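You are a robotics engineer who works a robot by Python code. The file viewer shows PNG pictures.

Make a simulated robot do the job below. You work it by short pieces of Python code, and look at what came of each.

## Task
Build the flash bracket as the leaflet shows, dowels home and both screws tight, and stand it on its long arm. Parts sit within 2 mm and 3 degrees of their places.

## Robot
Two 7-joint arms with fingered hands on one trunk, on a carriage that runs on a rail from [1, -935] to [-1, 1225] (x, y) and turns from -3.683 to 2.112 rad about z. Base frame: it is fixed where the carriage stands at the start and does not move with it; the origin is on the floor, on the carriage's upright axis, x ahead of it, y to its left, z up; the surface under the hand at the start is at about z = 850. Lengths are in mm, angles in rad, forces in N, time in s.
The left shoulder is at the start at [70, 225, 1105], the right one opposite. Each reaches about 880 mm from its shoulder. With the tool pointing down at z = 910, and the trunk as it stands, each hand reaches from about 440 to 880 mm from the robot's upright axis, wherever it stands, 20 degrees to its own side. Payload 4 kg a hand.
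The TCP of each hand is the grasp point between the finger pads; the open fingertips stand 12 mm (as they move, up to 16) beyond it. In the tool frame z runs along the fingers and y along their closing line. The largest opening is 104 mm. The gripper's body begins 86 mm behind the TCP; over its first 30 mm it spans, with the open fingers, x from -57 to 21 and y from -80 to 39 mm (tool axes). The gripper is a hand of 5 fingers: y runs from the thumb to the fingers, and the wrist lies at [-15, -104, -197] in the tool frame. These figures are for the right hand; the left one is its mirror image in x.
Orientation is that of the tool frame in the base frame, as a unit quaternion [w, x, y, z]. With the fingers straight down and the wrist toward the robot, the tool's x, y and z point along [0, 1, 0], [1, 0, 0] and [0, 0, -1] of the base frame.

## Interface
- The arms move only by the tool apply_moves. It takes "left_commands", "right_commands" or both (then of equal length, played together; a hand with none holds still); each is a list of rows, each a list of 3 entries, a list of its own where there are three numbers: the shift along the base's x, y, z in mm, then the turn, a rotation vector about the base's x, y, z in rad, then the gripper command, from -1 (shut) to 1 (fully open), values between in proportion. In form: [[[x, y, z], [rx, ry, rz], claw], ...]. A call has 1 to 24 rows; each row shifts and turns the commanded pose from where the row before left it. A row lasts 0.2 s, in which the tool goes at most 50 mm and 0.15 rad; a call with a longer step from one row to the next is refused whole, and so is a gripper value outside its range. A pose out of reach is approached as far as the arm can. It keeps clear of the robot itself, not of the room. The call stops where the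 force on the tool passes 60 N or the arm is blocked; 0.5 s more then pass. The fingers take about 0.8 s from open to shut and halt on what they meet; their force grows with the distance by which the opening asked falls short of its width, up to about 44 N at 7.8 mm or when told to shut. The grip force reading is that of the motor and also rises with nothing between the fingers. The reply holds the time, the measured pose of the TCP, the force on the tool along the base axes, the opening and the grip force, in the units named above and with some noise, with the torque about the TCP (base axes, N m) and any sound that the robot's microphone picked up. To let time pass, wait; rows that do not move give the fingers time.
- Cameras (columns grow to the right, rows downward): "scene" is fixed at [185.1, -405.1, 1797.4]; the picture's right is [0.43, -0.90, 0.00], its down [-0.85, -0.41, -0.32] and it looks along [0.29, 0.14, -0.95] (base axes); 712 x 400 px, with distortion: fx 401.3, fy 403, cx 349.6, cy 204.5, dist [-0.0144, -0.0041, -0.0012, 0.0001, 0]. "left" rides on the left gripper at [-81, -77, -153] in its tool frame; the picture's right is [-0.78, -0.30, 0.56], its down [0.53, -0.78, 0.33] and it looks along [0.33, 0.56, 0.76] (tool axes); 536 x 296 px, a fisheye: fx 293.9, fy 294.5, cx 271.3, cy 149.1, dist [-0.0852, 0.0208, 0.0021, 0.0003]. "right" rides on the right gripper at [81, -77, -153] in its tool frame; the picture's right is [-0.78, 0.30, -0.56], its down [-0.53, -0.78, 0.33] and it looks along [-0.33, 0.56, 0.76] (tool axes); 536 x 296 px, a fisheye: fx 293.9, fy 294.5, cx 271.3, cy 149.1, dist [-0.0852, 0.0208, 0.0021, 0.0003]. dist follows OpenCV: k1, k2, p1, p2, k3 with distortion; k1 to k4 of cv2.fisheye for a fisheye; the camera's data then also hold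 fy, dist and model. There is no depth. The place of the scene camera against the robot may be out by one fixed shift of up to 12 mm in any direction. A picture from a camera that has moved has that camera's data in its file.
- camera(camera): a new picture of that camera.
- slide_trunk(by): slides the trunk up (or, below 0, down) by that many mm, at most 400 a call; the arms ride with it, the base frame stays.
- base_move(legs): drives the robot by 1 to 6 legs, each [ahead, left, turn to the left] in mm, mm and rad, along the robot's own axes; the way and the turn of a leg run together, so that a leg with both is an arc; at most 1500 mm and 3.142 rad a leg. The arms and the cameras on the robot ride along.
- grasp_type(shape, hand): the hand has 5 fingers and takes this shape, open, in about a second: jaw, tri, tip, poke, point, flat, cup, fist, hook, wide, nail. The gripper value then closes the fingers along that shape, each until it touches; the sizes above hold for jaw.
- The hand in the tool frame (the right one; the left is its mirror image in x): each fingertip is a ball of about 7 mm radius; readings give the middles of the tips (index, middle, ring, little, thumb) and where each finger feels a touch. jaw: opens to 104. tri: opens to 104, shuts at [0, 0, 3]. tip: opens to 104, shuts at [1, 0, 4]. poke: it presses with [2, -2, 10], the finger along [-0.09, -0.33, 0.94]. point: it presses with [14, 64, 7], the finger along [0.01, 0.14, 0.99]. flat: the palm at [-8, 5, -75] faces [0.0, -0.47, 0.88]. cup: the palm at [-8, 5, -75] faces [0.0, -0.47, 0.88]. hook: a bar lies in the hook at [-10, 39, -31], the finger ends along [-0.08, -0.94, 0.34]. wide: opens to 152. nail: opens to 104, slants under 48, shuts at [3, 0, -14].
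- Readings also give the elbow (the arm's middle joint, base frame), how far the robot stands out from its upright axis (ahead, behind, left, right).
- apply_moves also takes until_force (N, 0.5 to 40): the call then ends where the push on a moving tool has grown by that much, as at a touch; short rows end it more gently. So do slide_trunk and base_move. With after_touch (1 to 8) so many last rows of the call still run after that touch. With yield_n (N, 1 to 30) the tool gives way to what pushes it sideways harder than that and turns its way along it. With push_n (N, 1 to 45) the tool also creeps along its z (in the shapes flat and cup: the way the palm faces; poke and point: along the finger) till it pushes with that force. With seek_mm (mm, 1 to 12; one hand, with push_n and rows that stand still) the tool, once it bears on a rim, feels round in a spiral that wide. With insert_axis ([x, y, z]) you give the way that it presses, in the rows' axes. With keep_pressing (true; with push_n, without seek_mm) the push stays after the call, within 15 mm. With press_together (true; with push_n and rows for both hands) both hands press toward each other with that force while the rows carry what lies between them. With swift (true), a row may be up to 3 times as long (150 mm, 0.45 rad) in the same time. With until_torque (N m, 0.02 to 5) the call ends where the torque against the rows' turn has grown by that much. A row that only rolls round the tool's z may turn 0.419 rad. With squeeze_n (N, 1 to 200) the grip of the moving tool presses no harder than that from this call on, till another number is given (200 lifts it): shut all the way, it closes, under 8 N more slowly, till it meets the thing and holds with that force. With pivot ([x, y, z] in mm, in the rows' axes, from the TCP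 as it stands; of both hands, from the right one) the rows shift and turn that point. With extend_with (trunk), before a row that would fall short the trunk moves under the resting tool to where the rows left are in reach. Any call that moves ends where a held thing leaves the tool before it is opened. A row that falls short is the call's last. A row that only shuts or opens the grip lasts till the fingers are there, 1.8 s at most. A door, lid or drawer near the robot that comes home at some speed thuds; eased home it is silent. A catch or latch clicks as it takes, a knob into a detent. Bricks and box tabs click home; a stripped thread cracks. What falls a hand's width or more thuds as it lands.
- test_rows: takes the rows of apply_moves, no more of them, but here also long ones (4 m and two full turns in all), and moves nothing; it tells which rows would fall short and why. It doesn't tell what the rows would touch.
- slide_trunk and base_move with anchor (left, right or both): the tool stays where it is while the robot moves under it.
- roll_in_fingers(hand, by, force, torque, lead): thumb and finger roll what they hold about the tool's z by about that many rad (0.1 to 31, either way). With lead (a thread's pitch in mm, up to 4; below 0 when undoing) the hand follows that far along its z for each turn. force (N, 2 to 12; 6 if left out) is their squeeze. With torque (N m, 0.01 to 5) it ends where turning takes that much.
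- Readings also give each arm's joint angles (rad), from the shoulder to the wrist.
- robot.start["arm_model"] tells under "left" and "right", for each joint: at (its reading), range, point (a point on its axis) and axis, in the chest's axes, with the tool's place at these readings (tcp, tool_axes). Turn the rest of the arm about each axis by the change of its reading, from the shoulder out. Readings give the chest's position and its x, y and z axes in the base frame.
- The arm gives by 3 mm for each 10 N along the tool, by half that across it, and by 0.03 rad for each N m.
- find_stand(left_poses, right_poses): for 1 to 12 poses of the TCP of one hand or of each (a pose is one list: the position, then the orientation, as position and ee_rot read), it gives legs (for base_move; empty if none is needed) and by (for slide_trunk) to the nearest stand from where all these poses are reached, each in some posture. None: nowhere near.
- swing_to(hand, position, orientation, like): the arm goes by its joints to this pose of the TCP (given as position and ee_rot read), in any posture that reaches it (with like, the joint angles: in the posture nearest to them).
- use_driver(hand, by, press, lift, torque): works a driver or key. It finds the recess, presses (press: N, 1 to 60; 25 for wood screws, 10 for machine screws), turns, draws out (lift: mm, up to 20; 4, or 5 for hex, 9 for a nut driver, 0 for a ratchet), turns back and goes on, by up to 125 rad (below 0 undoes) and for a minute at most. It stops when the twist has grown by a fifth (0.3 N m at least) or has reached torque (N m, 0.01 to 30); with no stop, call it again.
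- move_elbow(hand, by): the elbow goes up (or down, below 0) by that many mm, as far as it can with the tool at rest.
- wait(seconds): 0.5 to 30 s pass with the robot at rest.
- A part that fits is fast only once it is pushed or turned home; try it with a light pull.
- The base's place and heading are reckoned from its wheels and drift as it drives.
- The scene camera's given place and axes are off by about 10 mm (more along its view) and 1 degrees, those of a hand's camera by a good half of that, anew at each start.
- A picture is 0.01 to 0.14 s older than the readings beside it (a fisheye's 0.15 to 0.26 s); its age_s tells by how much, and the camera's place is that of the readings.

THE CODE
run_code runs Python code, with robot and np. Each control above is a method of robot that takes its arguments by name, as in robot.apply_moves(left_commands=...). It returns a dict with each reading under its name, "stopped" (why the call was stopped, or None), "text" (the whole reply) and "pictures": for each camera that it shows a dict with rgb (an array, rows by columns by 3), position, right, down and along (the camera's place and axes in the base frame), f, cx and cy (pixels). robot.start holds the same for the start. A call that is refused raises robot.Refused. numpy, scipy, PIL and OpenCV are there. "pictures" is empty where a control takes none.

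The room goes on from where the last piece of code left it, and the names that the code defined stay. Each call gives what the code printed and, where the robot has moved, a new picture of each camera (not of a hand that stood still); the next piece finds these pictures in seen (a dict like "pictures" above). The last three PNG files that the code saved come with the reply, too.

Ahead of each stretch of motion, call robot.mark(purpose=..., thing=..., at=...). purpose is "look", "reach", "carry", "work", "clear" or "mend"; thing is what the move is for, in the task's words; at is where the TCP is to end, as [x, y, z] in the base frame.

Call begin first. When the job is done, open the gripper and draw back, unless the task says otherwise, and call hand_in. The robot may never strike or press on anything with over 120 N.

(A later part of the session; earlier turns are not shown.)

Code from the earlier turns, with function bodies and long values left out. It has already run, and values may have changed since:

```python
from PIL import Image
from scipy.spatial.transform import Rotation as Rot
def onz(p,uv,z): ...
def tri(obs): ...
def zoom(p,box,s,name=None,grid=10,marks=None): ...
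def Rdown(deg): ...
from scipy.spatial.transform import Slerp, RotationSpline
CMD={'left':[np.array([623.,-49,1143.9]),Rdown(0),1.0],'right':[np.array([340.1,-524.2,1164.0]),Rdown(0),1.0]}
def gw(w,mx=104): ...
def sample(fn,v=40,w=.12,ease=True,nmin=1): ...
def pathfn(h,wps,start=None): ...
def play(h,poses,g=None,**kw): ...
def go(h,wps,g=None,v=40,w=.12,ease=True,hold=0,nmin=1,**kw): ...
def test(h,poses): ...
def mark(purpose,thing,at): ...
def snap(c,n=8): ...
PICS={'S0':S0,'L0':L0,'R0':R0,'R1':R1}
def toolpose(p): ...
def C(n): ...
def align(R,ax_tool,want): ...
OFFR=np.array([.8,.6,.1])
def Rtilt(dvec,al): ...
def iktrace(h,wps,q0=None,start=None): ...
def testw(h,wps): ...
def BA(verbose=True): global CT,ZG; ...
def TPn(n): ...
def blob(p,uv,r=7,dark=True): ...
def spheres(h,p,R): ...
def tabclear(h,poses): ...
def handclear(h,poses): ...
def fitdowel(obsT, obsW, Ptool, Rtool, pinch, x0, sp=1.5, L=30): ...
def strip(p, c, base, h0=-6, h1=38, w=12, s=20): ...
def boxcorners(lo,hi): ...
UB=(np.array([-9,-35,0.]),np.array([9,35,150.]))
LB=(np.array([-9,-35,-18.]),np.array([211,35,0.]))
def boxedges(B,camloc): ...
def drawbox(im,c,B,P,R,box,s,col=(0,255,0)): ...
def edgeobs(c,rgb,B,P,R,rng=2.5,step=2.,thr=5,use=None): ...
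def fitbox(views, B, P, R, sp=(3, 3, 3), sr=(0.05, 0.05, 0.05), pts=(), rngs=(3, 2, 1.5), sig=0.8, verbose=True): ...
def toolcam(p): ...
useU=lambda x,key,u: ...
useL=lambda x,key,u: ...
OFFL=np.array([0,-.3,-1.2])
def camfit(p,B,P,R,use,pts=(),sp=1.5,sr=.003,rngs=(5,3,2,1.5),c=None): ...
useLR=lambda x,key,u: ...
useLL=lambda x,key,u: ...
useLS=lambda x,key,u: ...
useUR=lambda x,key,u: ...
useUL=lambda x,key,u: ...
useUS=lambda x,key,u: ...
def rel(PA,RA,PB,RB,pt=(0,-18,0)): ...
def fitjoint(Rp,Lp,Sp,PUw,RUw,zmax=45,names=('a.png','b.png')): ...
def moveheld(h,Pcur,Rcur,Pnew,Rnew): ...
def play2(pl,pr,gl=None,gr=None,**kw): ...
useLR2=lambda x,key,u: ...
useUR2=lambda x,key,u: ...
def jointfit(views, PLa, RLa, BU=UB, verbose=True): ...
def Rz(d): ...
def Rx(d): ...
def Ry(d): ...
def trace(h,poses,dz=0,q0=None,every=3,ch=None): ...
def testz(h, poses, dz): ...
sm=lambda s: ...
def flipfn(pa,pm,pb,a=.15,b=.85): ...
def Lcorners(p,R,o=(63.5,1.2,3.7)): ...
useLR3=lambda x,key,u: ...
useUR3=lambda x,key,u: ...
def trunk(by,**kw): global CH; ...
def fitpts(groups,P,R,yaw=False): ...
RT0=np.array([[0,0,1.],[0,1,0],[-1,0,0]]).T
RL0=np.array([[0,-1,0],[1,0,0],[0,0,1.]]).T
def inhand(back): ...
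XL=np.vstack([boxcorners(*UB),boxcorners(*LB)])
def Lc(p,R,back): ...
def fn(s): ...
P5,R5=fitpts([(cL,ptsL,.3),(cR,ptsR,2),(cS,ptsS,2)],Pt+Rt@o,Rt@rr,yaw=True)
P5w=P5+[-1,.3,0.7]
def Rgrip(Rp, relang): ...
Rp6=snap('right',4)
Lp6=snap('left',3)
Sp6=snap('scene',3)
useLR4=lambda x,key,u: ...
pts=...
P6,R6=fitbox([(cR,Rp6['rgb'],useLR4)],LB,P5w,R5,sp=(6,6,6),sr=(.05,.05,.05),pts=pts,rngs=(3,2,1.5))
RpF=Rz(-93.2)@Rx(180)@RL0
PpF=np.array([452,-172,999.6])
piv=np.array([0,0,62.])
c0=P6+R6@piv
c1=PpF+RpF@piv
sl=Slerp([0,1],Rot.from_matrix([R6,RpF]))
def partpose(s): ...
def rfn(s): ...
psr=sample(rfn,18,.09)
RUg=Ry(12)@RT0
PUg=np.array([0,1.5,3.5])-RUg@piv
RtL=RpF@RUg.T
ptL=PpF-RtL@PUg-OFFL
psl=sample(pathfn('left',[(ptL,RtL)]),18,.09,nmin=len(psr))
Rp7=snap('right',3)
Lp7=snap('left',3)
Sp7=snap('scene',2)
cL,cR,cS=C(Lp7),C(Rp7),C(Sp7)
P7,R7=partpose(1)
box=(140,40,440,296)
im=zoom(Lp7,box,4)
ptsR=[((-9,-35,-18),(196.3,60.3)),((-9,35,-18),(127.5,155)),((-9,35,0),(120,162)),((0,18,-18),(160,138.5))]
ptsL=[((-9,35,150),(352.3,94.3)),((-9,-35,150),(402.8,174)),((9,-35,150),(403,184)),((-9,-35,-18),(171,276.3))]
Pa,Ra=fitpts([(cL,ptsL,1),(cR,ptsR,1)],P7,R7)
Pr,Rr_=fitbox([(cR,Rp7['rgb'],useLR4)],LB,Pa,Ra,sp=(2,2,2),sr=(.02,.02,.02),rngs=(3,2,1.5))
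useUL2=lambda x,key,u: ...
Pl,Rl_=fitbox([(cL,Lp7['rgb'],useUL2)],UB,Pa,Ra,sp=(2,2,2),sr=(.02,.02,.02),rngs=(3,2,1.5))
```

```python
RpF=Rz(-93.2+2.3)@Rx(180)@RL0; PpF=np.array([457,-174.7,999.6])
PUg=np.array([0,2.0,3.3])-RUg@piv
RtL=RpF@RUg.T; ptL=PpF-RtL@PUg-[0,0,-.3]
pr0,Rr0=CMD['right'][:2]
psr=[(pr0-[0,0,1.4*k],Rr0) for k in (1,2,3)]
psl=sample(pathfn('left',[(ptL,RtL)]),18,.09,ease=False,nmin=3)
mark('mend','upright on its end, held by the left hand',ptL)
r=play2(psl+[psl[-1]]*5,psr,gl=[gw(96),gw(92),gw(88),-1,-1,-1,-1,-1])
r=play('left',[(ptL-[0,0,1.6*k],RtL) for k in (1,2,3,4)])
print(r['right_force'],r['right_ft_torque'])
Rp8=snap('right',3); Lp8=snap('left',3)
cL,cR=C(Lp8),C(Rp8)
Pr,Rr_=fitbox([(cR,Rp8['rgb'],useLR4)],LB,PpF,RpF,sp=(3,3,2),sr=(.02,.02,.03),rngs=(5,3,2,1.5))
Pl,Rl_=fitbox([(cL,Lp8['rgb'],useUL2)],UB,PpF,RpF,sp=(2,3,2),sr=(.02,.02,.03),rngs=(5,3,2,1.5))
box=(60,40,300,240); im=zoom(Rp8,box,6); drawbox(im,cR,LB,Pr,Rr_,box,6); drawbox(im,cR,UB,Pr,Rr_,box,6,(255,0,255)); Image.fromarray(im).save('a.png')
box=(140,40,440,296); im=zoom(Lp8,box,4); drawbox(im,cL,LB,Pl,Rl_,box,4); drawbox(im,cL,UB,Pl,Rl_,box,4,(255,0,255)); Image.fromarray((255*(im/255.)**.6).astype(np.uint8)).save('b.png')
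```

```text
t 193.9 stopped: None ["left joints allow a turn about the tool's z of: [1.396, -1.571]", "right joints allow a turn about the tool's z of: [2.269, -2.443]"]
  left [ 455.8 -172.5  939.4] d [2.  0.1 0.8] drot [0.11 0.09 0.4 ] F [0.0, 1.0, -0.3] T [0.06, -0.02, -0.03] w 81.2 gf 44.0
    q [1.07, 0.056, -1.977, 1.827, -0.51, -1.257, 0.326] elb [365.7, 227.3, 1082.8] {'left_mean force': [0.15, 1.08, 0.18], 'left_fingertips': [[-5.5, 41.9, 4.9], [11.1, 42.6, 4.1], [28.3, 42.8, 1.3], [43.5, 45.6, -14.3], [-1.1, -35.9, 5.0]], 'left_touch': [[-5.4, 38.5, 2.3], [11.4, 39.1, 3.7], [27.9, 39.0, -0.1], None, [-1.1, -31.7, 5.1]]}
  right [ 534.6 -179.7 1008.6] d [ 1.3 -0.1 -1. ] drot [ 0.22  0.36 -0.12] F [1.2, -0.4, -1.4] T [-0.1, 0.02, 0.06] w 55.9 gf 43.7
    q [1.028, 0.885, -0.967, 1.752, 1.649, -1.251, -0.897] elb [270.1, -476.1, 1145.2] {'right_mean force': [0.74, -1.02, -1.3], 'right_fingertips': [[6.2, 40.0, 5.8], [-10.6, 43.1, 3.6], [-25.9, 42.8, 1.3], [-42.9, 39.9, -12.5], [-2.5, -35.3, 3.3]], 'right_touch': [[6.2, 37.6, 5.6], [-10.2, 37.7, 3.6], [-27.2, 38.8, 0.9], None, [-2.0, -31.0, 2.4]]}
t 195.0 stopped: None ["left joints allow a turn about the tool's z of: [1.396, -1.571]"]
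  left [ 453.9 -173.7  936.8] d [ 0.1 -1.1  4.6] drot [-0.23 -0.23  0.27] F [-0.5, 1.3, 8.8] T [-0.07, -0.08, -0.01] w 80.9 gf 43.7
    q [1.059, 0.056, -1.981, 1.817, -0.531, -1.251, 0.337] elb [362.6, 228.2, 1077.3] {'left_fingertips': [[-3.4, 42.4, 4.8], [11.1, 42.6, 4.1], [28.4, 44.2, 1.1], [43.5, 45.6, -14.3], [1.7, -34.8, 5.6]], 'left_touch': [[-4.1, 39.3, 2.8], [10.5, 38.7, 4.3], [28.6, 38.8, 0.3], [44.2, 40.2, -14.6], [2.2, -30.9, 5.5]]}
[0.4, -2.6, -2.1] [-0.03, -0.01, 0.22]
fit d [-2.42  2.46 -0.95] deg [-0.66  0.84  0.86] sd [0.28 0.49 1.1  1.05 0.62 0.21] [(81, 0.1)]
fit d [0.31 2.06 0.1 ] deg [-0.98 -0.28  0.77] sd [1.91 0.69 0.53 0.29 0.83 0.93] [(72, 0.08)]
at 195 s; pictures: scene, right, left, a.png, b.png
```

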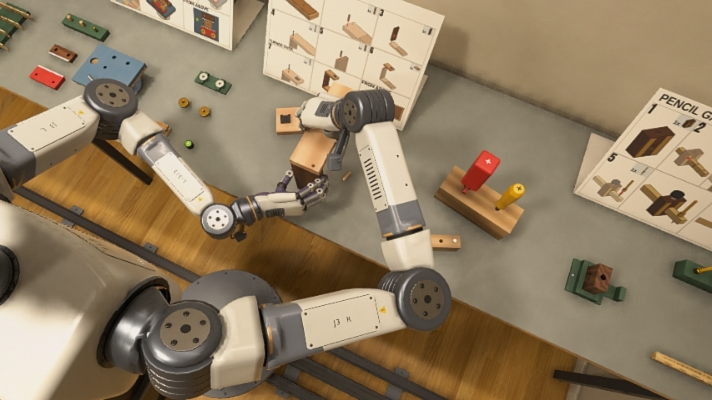

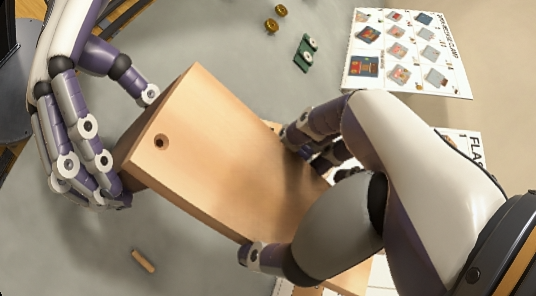

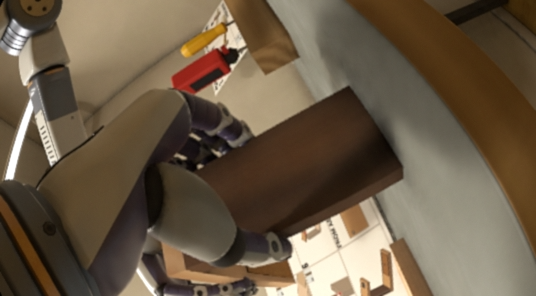

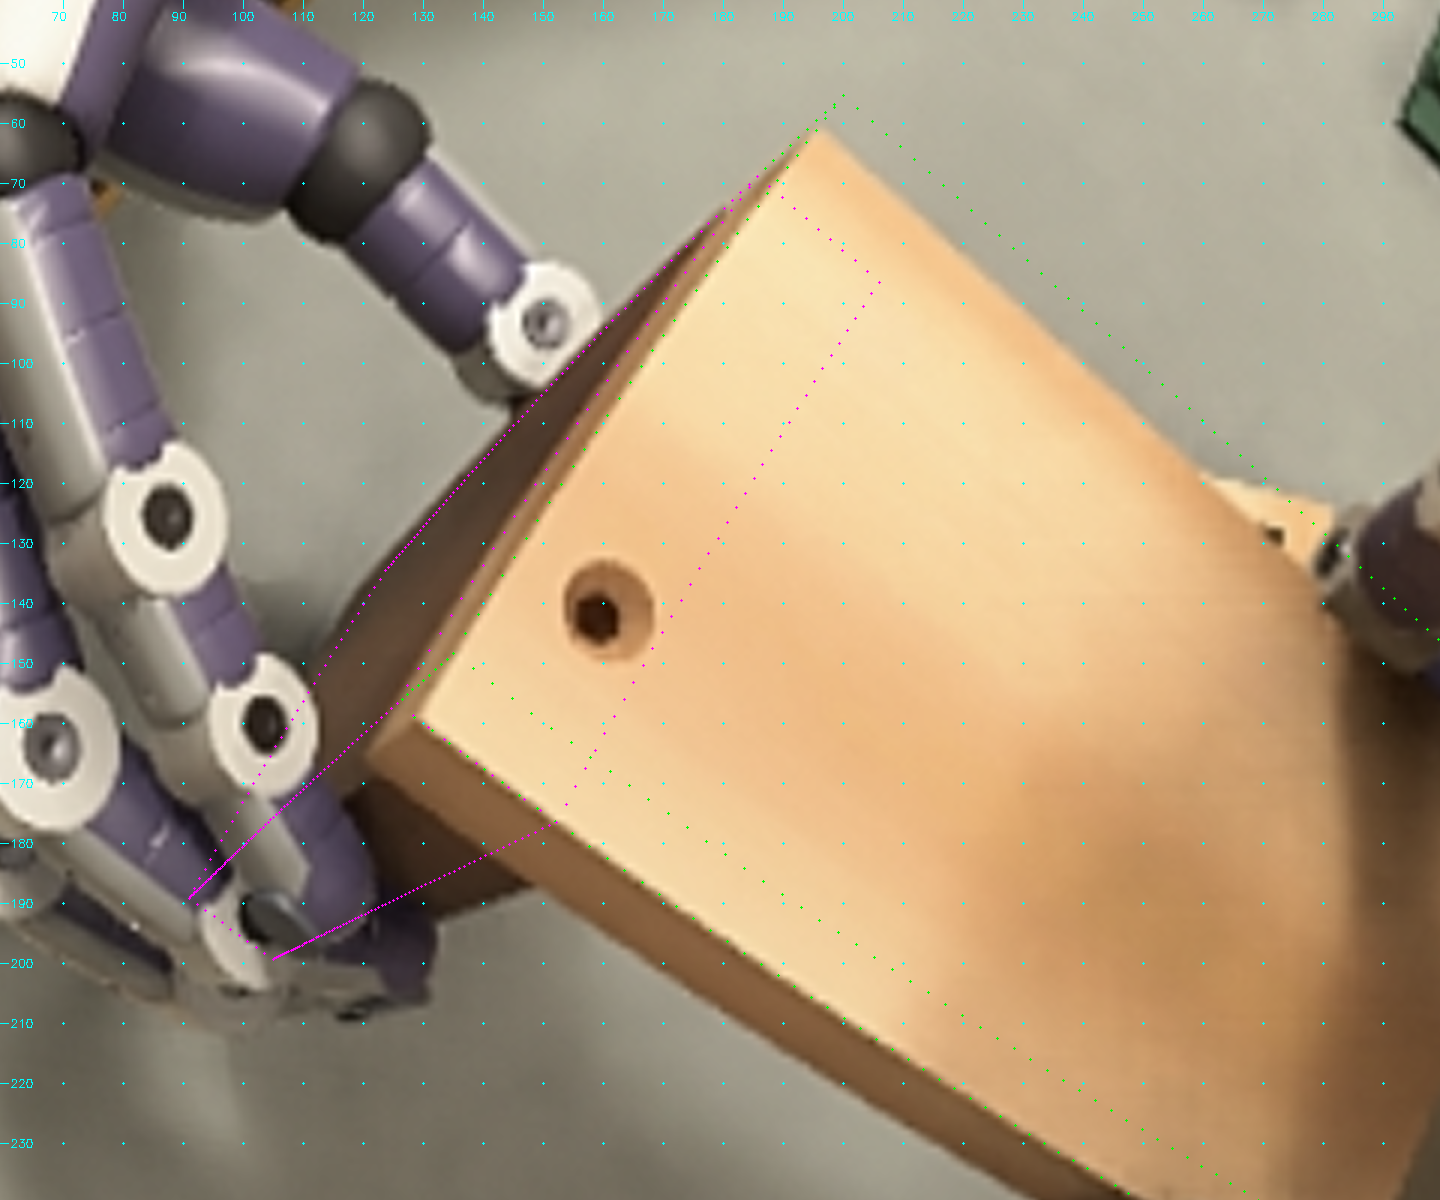

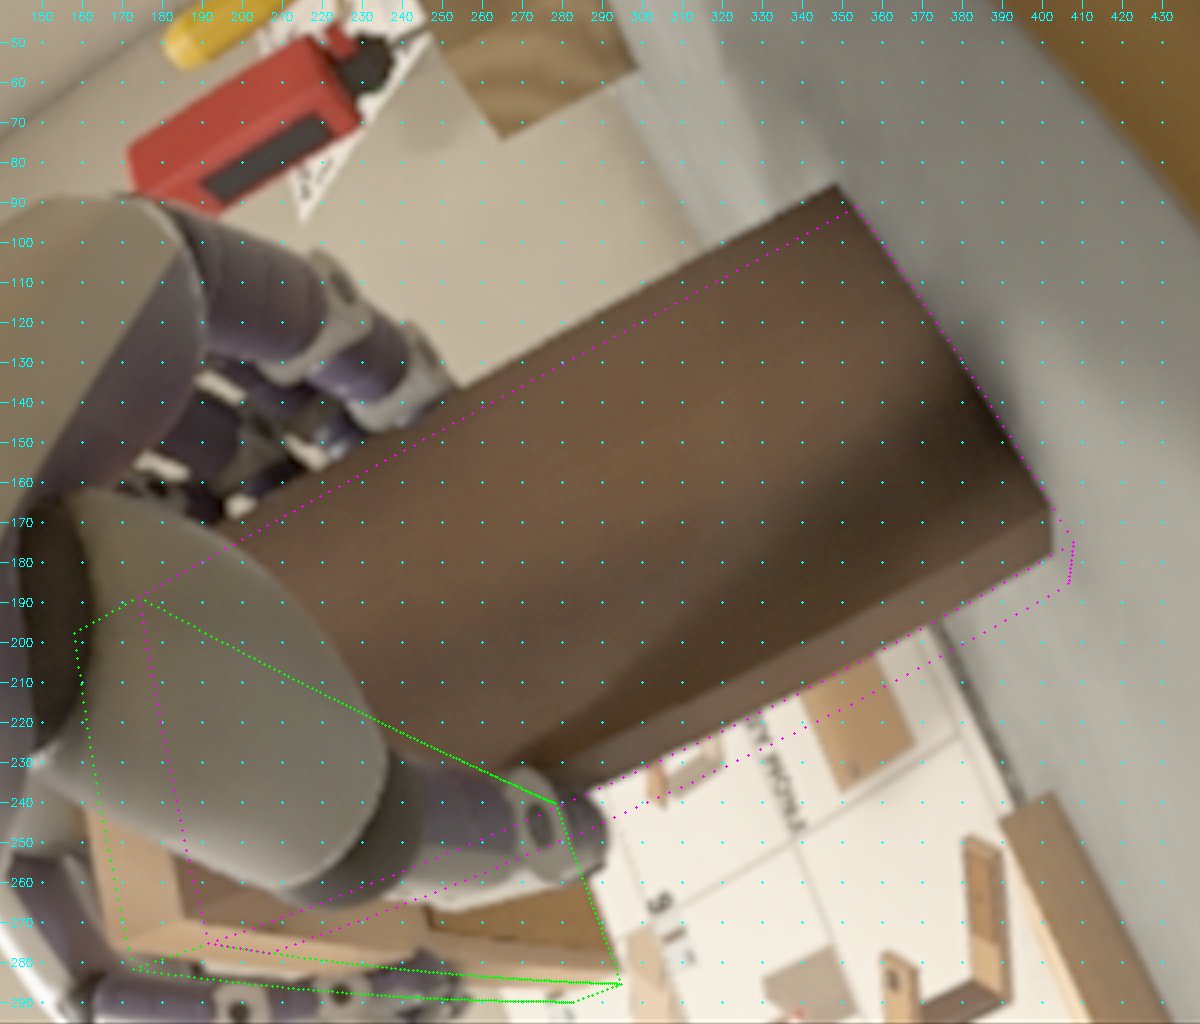

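```python
ptsR=[((-9,-35,-18),(196.3,60.5)),((-9,35,-18),(128.5,158.7)),((-9,35,0),(120.3,165)),((0,18,-18),(161,141.2))]
ptsL=[((-9,35,150),(348.6,85.2)),((-9,-35,150),(402.5,166)),((9,-35,150),(402.5,178)),((-9,-35,-18),(167.5,276.5)),((-9,-35,0),(185.5,269.5))]
Pa,Ra=fitpts([(cL,ptsL,1),(cR,ptsR,1)],PpF,RpF)
Pr,Rr_=fitbox([(cR,Rp8['rgb'],useLR4)],LB,Pa,Ra,sp=(2,2,2),sr=(.02,.02,.02),rngs=(3,2,1.5))
Pl,Rl_=fitbox([(cL,Lp8['rgb'],useUL2)],UB,Pa,Ra,sp=(2,2,2),sr=(.02,.02,.02),rngs=(3,2,1.5))
for P,R in ((Pa,Ra),(Pr,Rr_),(Pl,Rl_)): print(P.round(1),np.degrees(Rot.from_matrix(R@RpF.T).as_rotvec()).round(2),'foot',(P+R@[0,0,150]).round(1))
box=(95,45,215,205); im=zoom(Rp8,box,7); im=(255*(im/255.)**.7).astype(np.uint8); im2=im.copy(); drawbox(im,cR,LB,Pr,Rr_,box,7); drawbox(im,cR,UB,Pr,Rr_,box,7,(255,0,255)); Image.fromarray(np.hstack([im,im2])).save('a.png')
box=(150,230,310,296); im=zoom(Lp8,box,9); im=(255*(im/255.)**.7).astype(np.uint8); im2=im.copy(); drawbox(im,cL,LB,Pl,Rl_,box,9); drawbox(im,cL,UB,Pl,Rl_,box,9,(255,0,255)); Image.fromarray(np.vstack([im,im2])).save('b.png')
```

```text
rms 0.93 yaw -0.0 cam offs [-0.3  0.9  0.2  0.3 -0.9 -0.2]
fit d [ 0.12 -0.83 -0.71] deg [0.64 1.42 0.17] sd [0.17 0.2  0.36 0.26 0.42 0.15] [(157, 0.08)]
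fit d [ 1.04  0.39 -0.04] deg [0.27 0.55 1.67] sd [0.9  0.39 0.13 0.2  0.44 0.31] [(157, 0.1)]
[ 454.2 -177.8 1000.6] [-1.08 -0.11  0.83] foot [ 454.5 -180.6  850.6]
[ 454.3 -178.6  999.9] [-0.43  1.3   1.  ] foot [ 450.9 -179.8  850. ]
[ 455.2 -177.4 1000.6] [-0.81  0.43  2.5 ] foot [ 454.2 -179.6  850.6]
at 195 s; pictures: a.png, b.png
```

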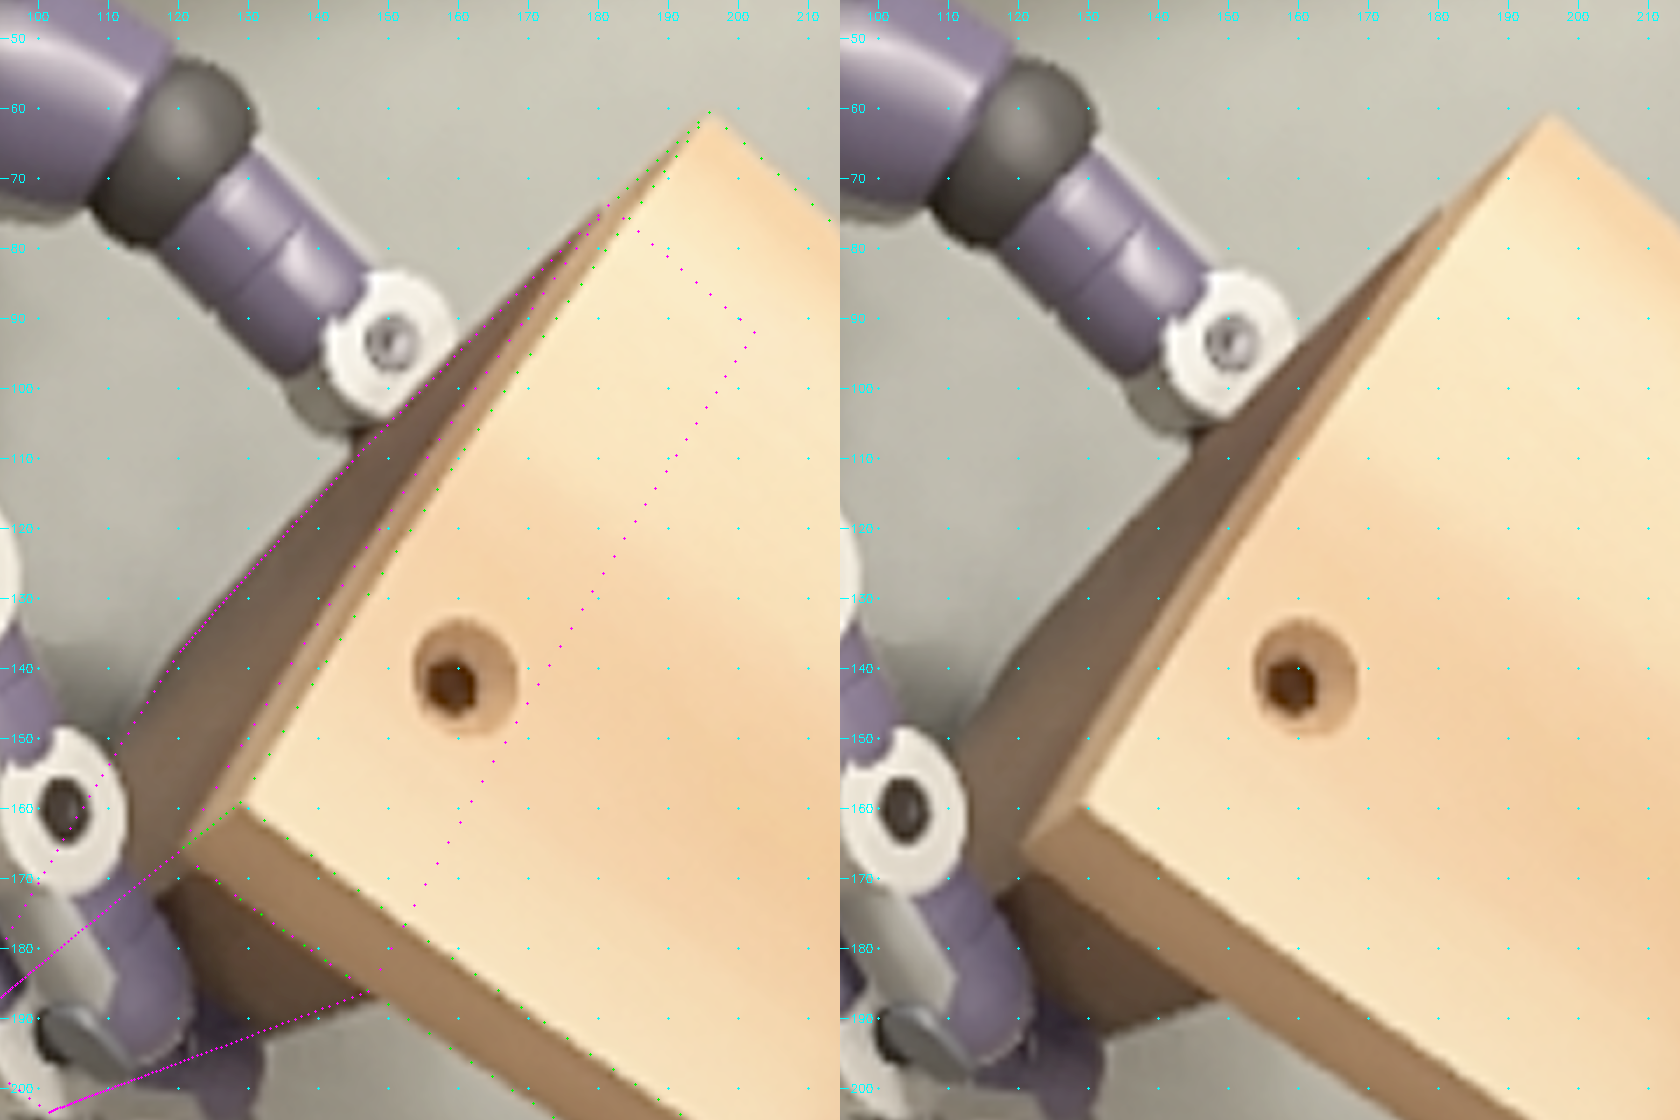

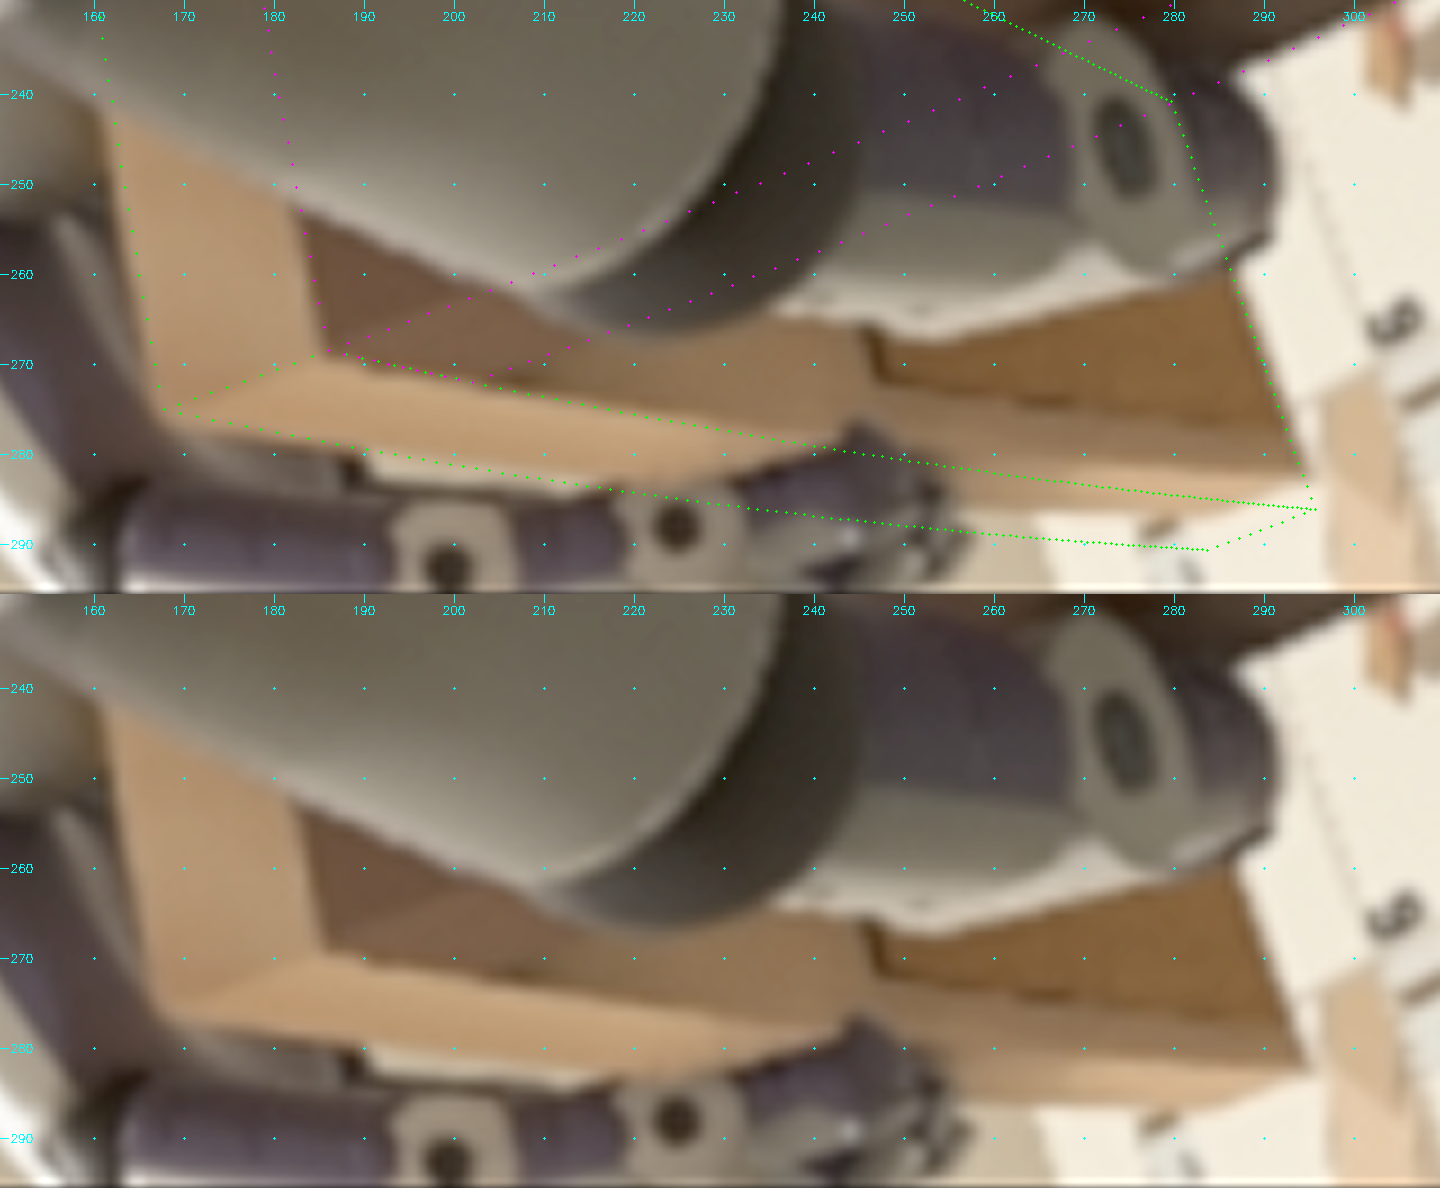

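```python
PICS['R62']=Rp8; PICS['L62']=Lp8
pr0,Rr0=CMD['right'][:2]; Rg=Rdown(79)
pD=np.array([592,-522,1102.])-Rg@np.array([-2,2.5,0])-OFFR
poses=[(pr0,Rr0)]*2+sample(pathfn('right',[(pr0+[-4,0,45],Rr0),((548,-300,1112),Rg),((575,-440,1118),Rg),(pD,Rg)]),42,.12)
g=[gw(100)]*2+list(np.interp(np.arange(len(poses)-2),[0,5,10],[gw(100),gw(100),gw(72)]))
mark('reach','red driver',pD)
r=play('right',poses,g)
print(r['left_force'],r['left_ft_torque'],r['left_position'])
Rp9=snap('right',5); Lp9=snap('left',3); Sp9=snap('scene',4)
cL,cR,cS=C(Lp9),C(Rp9),C(Sp9)
DB=(np.array([-20,-20,-104.]),np.array([20,20,0.])); PD=np.array([592,-522,1074.]); RD=Rz(-11)
box=(120,130,360,296); im=zoom(Rp9,box,6); drawbox(im,cR,DB,PD,RD,box,6); Image.fromarray(im).save('a.png')
box=(140,0,440,296); im=zoom(Lp9,box,4); drawbox(im,cL,LB,Pl,Rl_,box,4); drawbox(im,cL,UB,Pl,Rl_,box,4,(255,0,255));drawbox(im,cL,DB,PD,RD,box,4); Image.fromarray((255*(im/255.)**.6).astype(np.uint8)).save('b.png')
```

```text
t 199.2 stopped: None ["right joints allow a turn about the tool's z of: [4.014, 0.0]"]
  right [ 589.9 -524.6 1102.2] d [1.1 0.1 0.3] drot [ 0.11 -0.01 -0.25] F [-0.3, -0.7, -0.2] T [0.0, 0.0, 0.02] w 68.5 gf 0.0
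    q [1.517, 0.812, -0.915, 0.367, 1.627, -1.899, -1.719] elb [319.2, -458.9, 1253.2] {'right_fingertips': [[5.5, 41.0, 4.2], [-10.9, 42.3, 4.0], [-28.2, 44.4, -0.3], [-43.3, 45.6, -12.7], [-0.1, -42.9, 2.8]]}
[2.8, 0.6, 9.2] [0.09, -0.06, 0.0] [455.0, -171.9, 936.2]
at 199 s; pictures: scene, right, left, a.png, b.png
```

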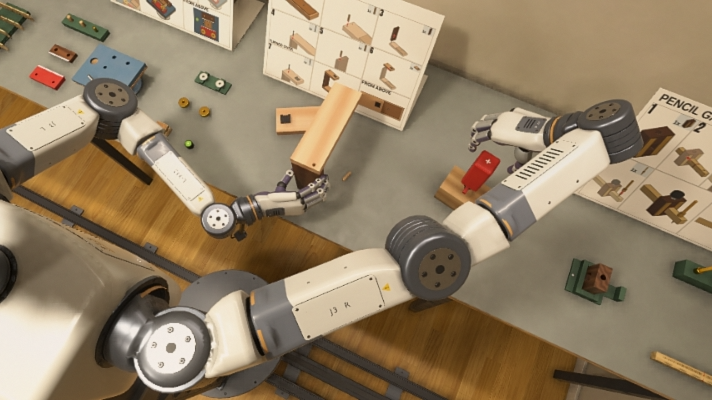

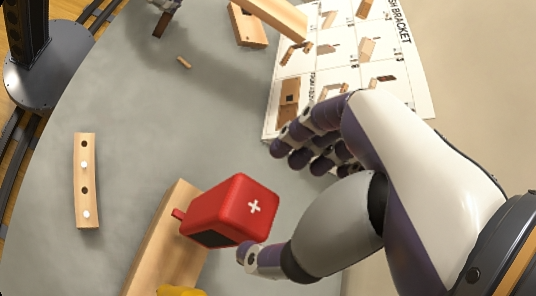

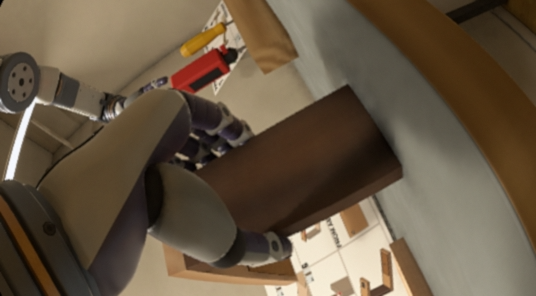

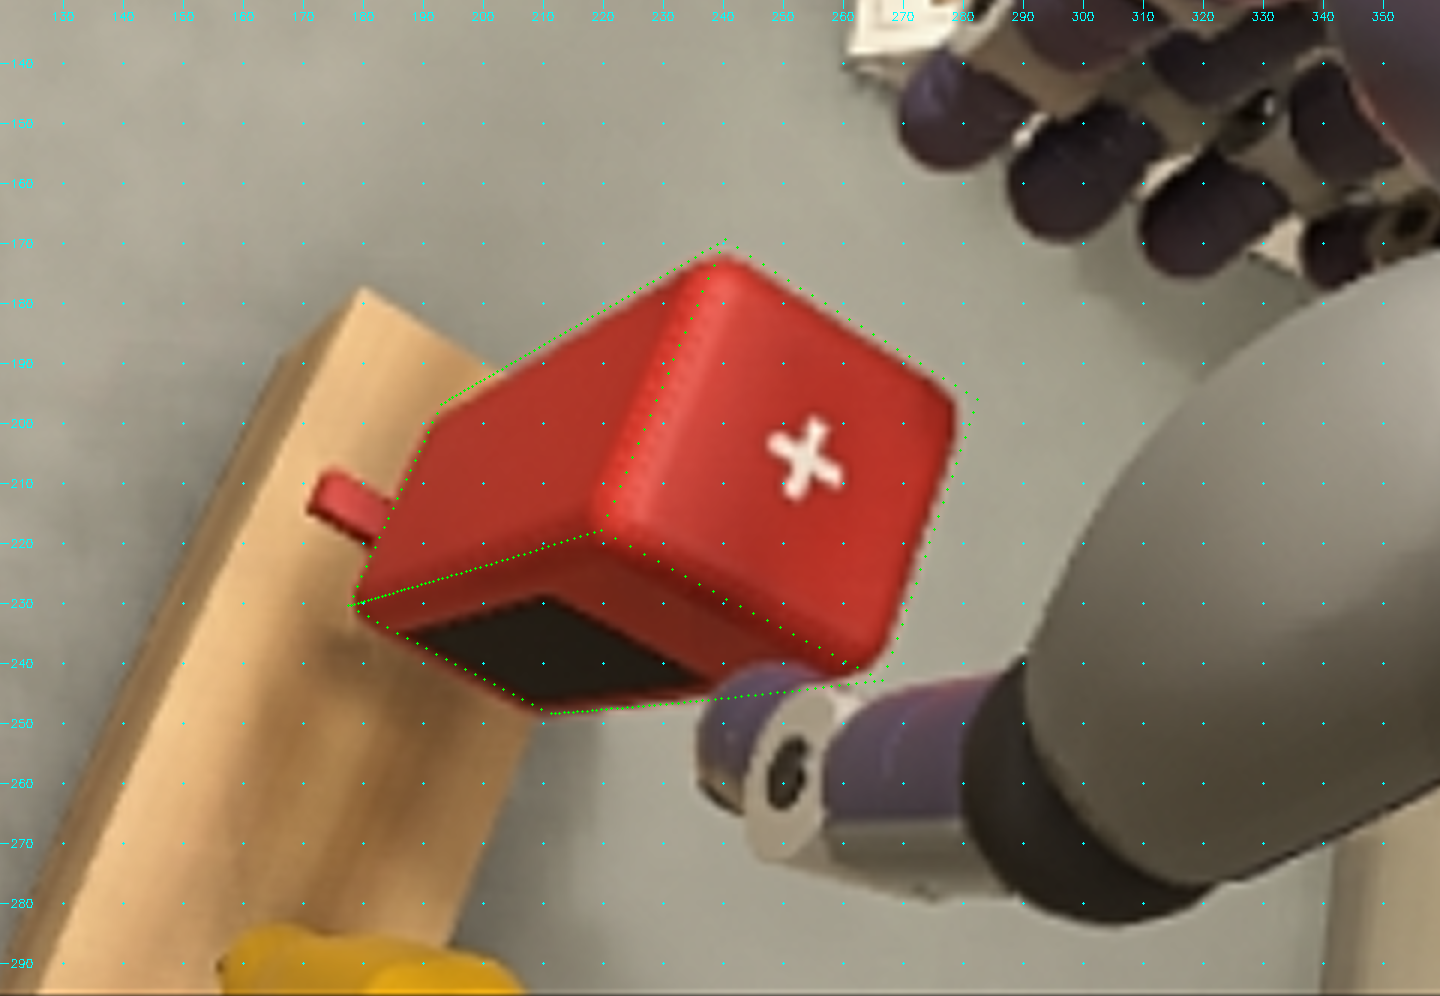

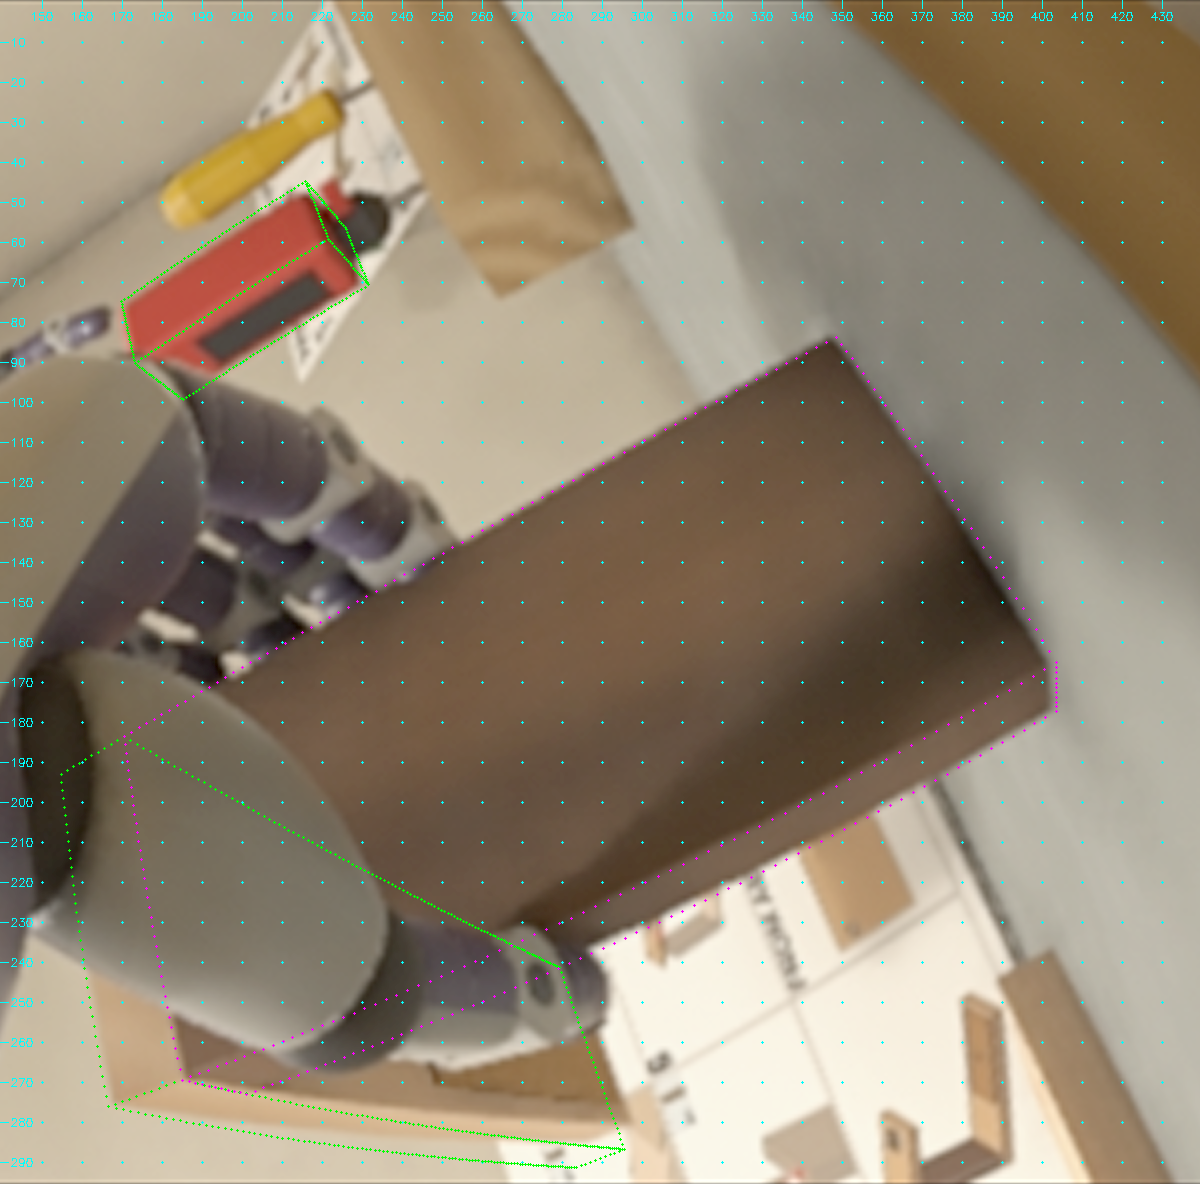

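```python
PICS['R63']=Rp9; PICS['L63']=Lp9; PICS['S63']=Sp9
zoom(Rp9,(55,120,125,235),9,'a.png'); zoom(Sp9,(470,140,505,180),14,'b.png')
X,e=tri([(cR,(253.7,206)),(cS,(487.6,160.7))]); print(X,e, onz(cR,(253.7,206),1074.5))
useD=lambda x,key,u: not(u[1]>238 and u[0]>230) and key not in ((2,0,0),(1,0,1),(0,0,1))
DB2=(np.array([-19.3,-19.3,-103.3]),np.array([19.3,19.3,-.7]))
Pd,Rd=fitbox([(cR,Rp9['rgb'],useD)],DB2,PD,RD,sp=(2,2,1),sr=(.02,.02,.03),rngs=(3,2,1.5))
Pt,Rt=toolpose(Rp9); print((Pd-Pt)@Rt, (X-Pt)@Rt)
testw('right',[(pD-[0,0,90],Rg),(pD-[0,0,97],Rg)])
```

```text
[ 592.3   -521.719 1074.777] [array([0.6, 0.1]), array([-0.1,  0.2])] [[ 591.943 -521.724 1074.5  ]]
fit d [0.02 0.18 0.02] deg [-1.07  0.66  0.07] sd [0.44 0.38 0.65 0.23 0.26 0.56] [(136, 0.16)]
[-3.18   3.537 28.434] [-3.435  3.692 27.676]
every row is in reach
right fingertips at the last pose, as now bent (base frame): [[592.0, -482.0, 1000.0], [609.0, -485.0, 1000.0], [626.0, -487.0, 1004.0], [641.0, -489.0, 1017.0], [581.0, -567.0, 1001.0]]
at 199 s; pictures: scene, a.png, b.png
```

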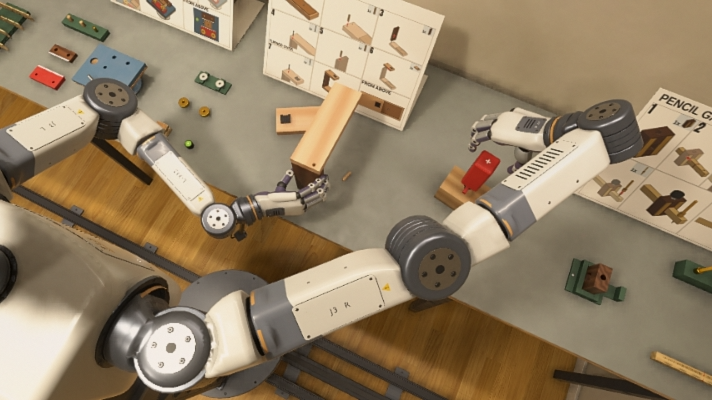

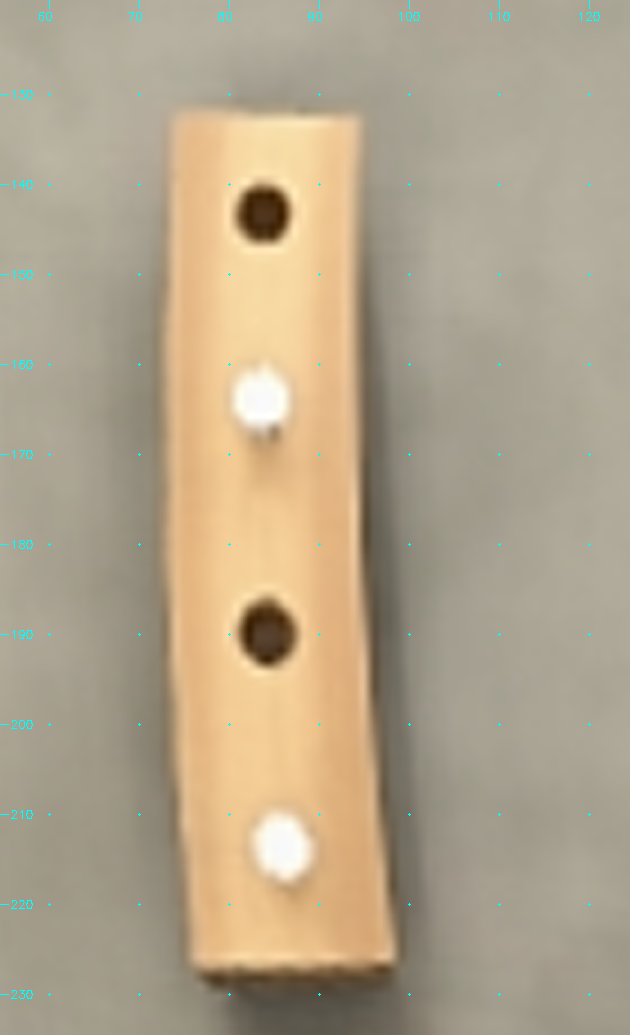

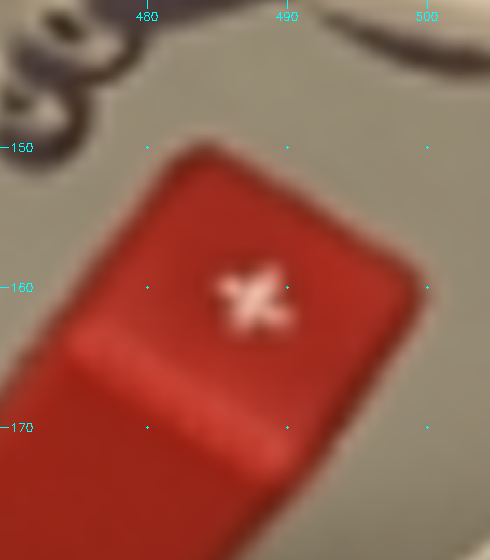

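```python
pG=pD+[1.2,0,0]
mark('reach','red driver',pG-[0,0,94])
r=go('right',[(pG-[0,0,76],Rg)],v=30)
r=play('right',[(pG-[0,0,76+4*k],Rg) for k in range(1,6)],until_force=2.5)
Rp10=snap('right',4); Lp10=snap('left',3); Sp10=snap('scene',3)
zoom(Rp10,(120,60,420,296),5,'a.png'); zoom(Sp10,(450,110,560,220),9,'b.png')
```

```text
t 200.6 stopped: None ["right joints allow a turn about the tool's z of: [4.014, 0.0]"]
  right [ 590.7 -523.8 1024.8] d [ 0.7  0.9 -1.1] drot [ 0.11 -0.01 -0.25] F [0.3, -0.5, 0.2] T [0.01, 0.02, -0.01] w 69.4 gf 0.1
    q [1.363, 0.805, -0.871, 0.36, 1.635, -1.799, -1.796] elb [312.7, -456.8, 1215.5] {'right_fingertips': [[6.7, 42.8, 3.8], [-10.9, 42.3, 4.0], [-28.2, 44.4, -0.3], [-43.3, 45.6, -12.7], [0.3, -44.8, 3.2]]}
t 202.1 stopped: None ["right joints allow a turn about the tool's z of: [4.014, 0.0]"]
  right [ 590.2 -524.8 1004.5] d [ 0.2 -0.1 -1.4] drot [ 0.11 -0.01 -0.25] F [-0.7, -0.2, 0.8] T [0.01, 0.03, 0.0] w 69.4 gf 0.1
    q [1.342, 0.782, -0.866, 0.311, 1.627, -1.773, -1.838] elb [317.9, -453.8, 1213.0] {'right_fingertips': [[6.7, 42.8, 3.8], [-10.9, 42.3, 4.0], [-28.2, 44.4, -0.3], [-43.3, 45.6, -12.7], [0.3, -44.8, 3.2]]}
at 202 s; pictures: scene, right, a.png, b.png
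```

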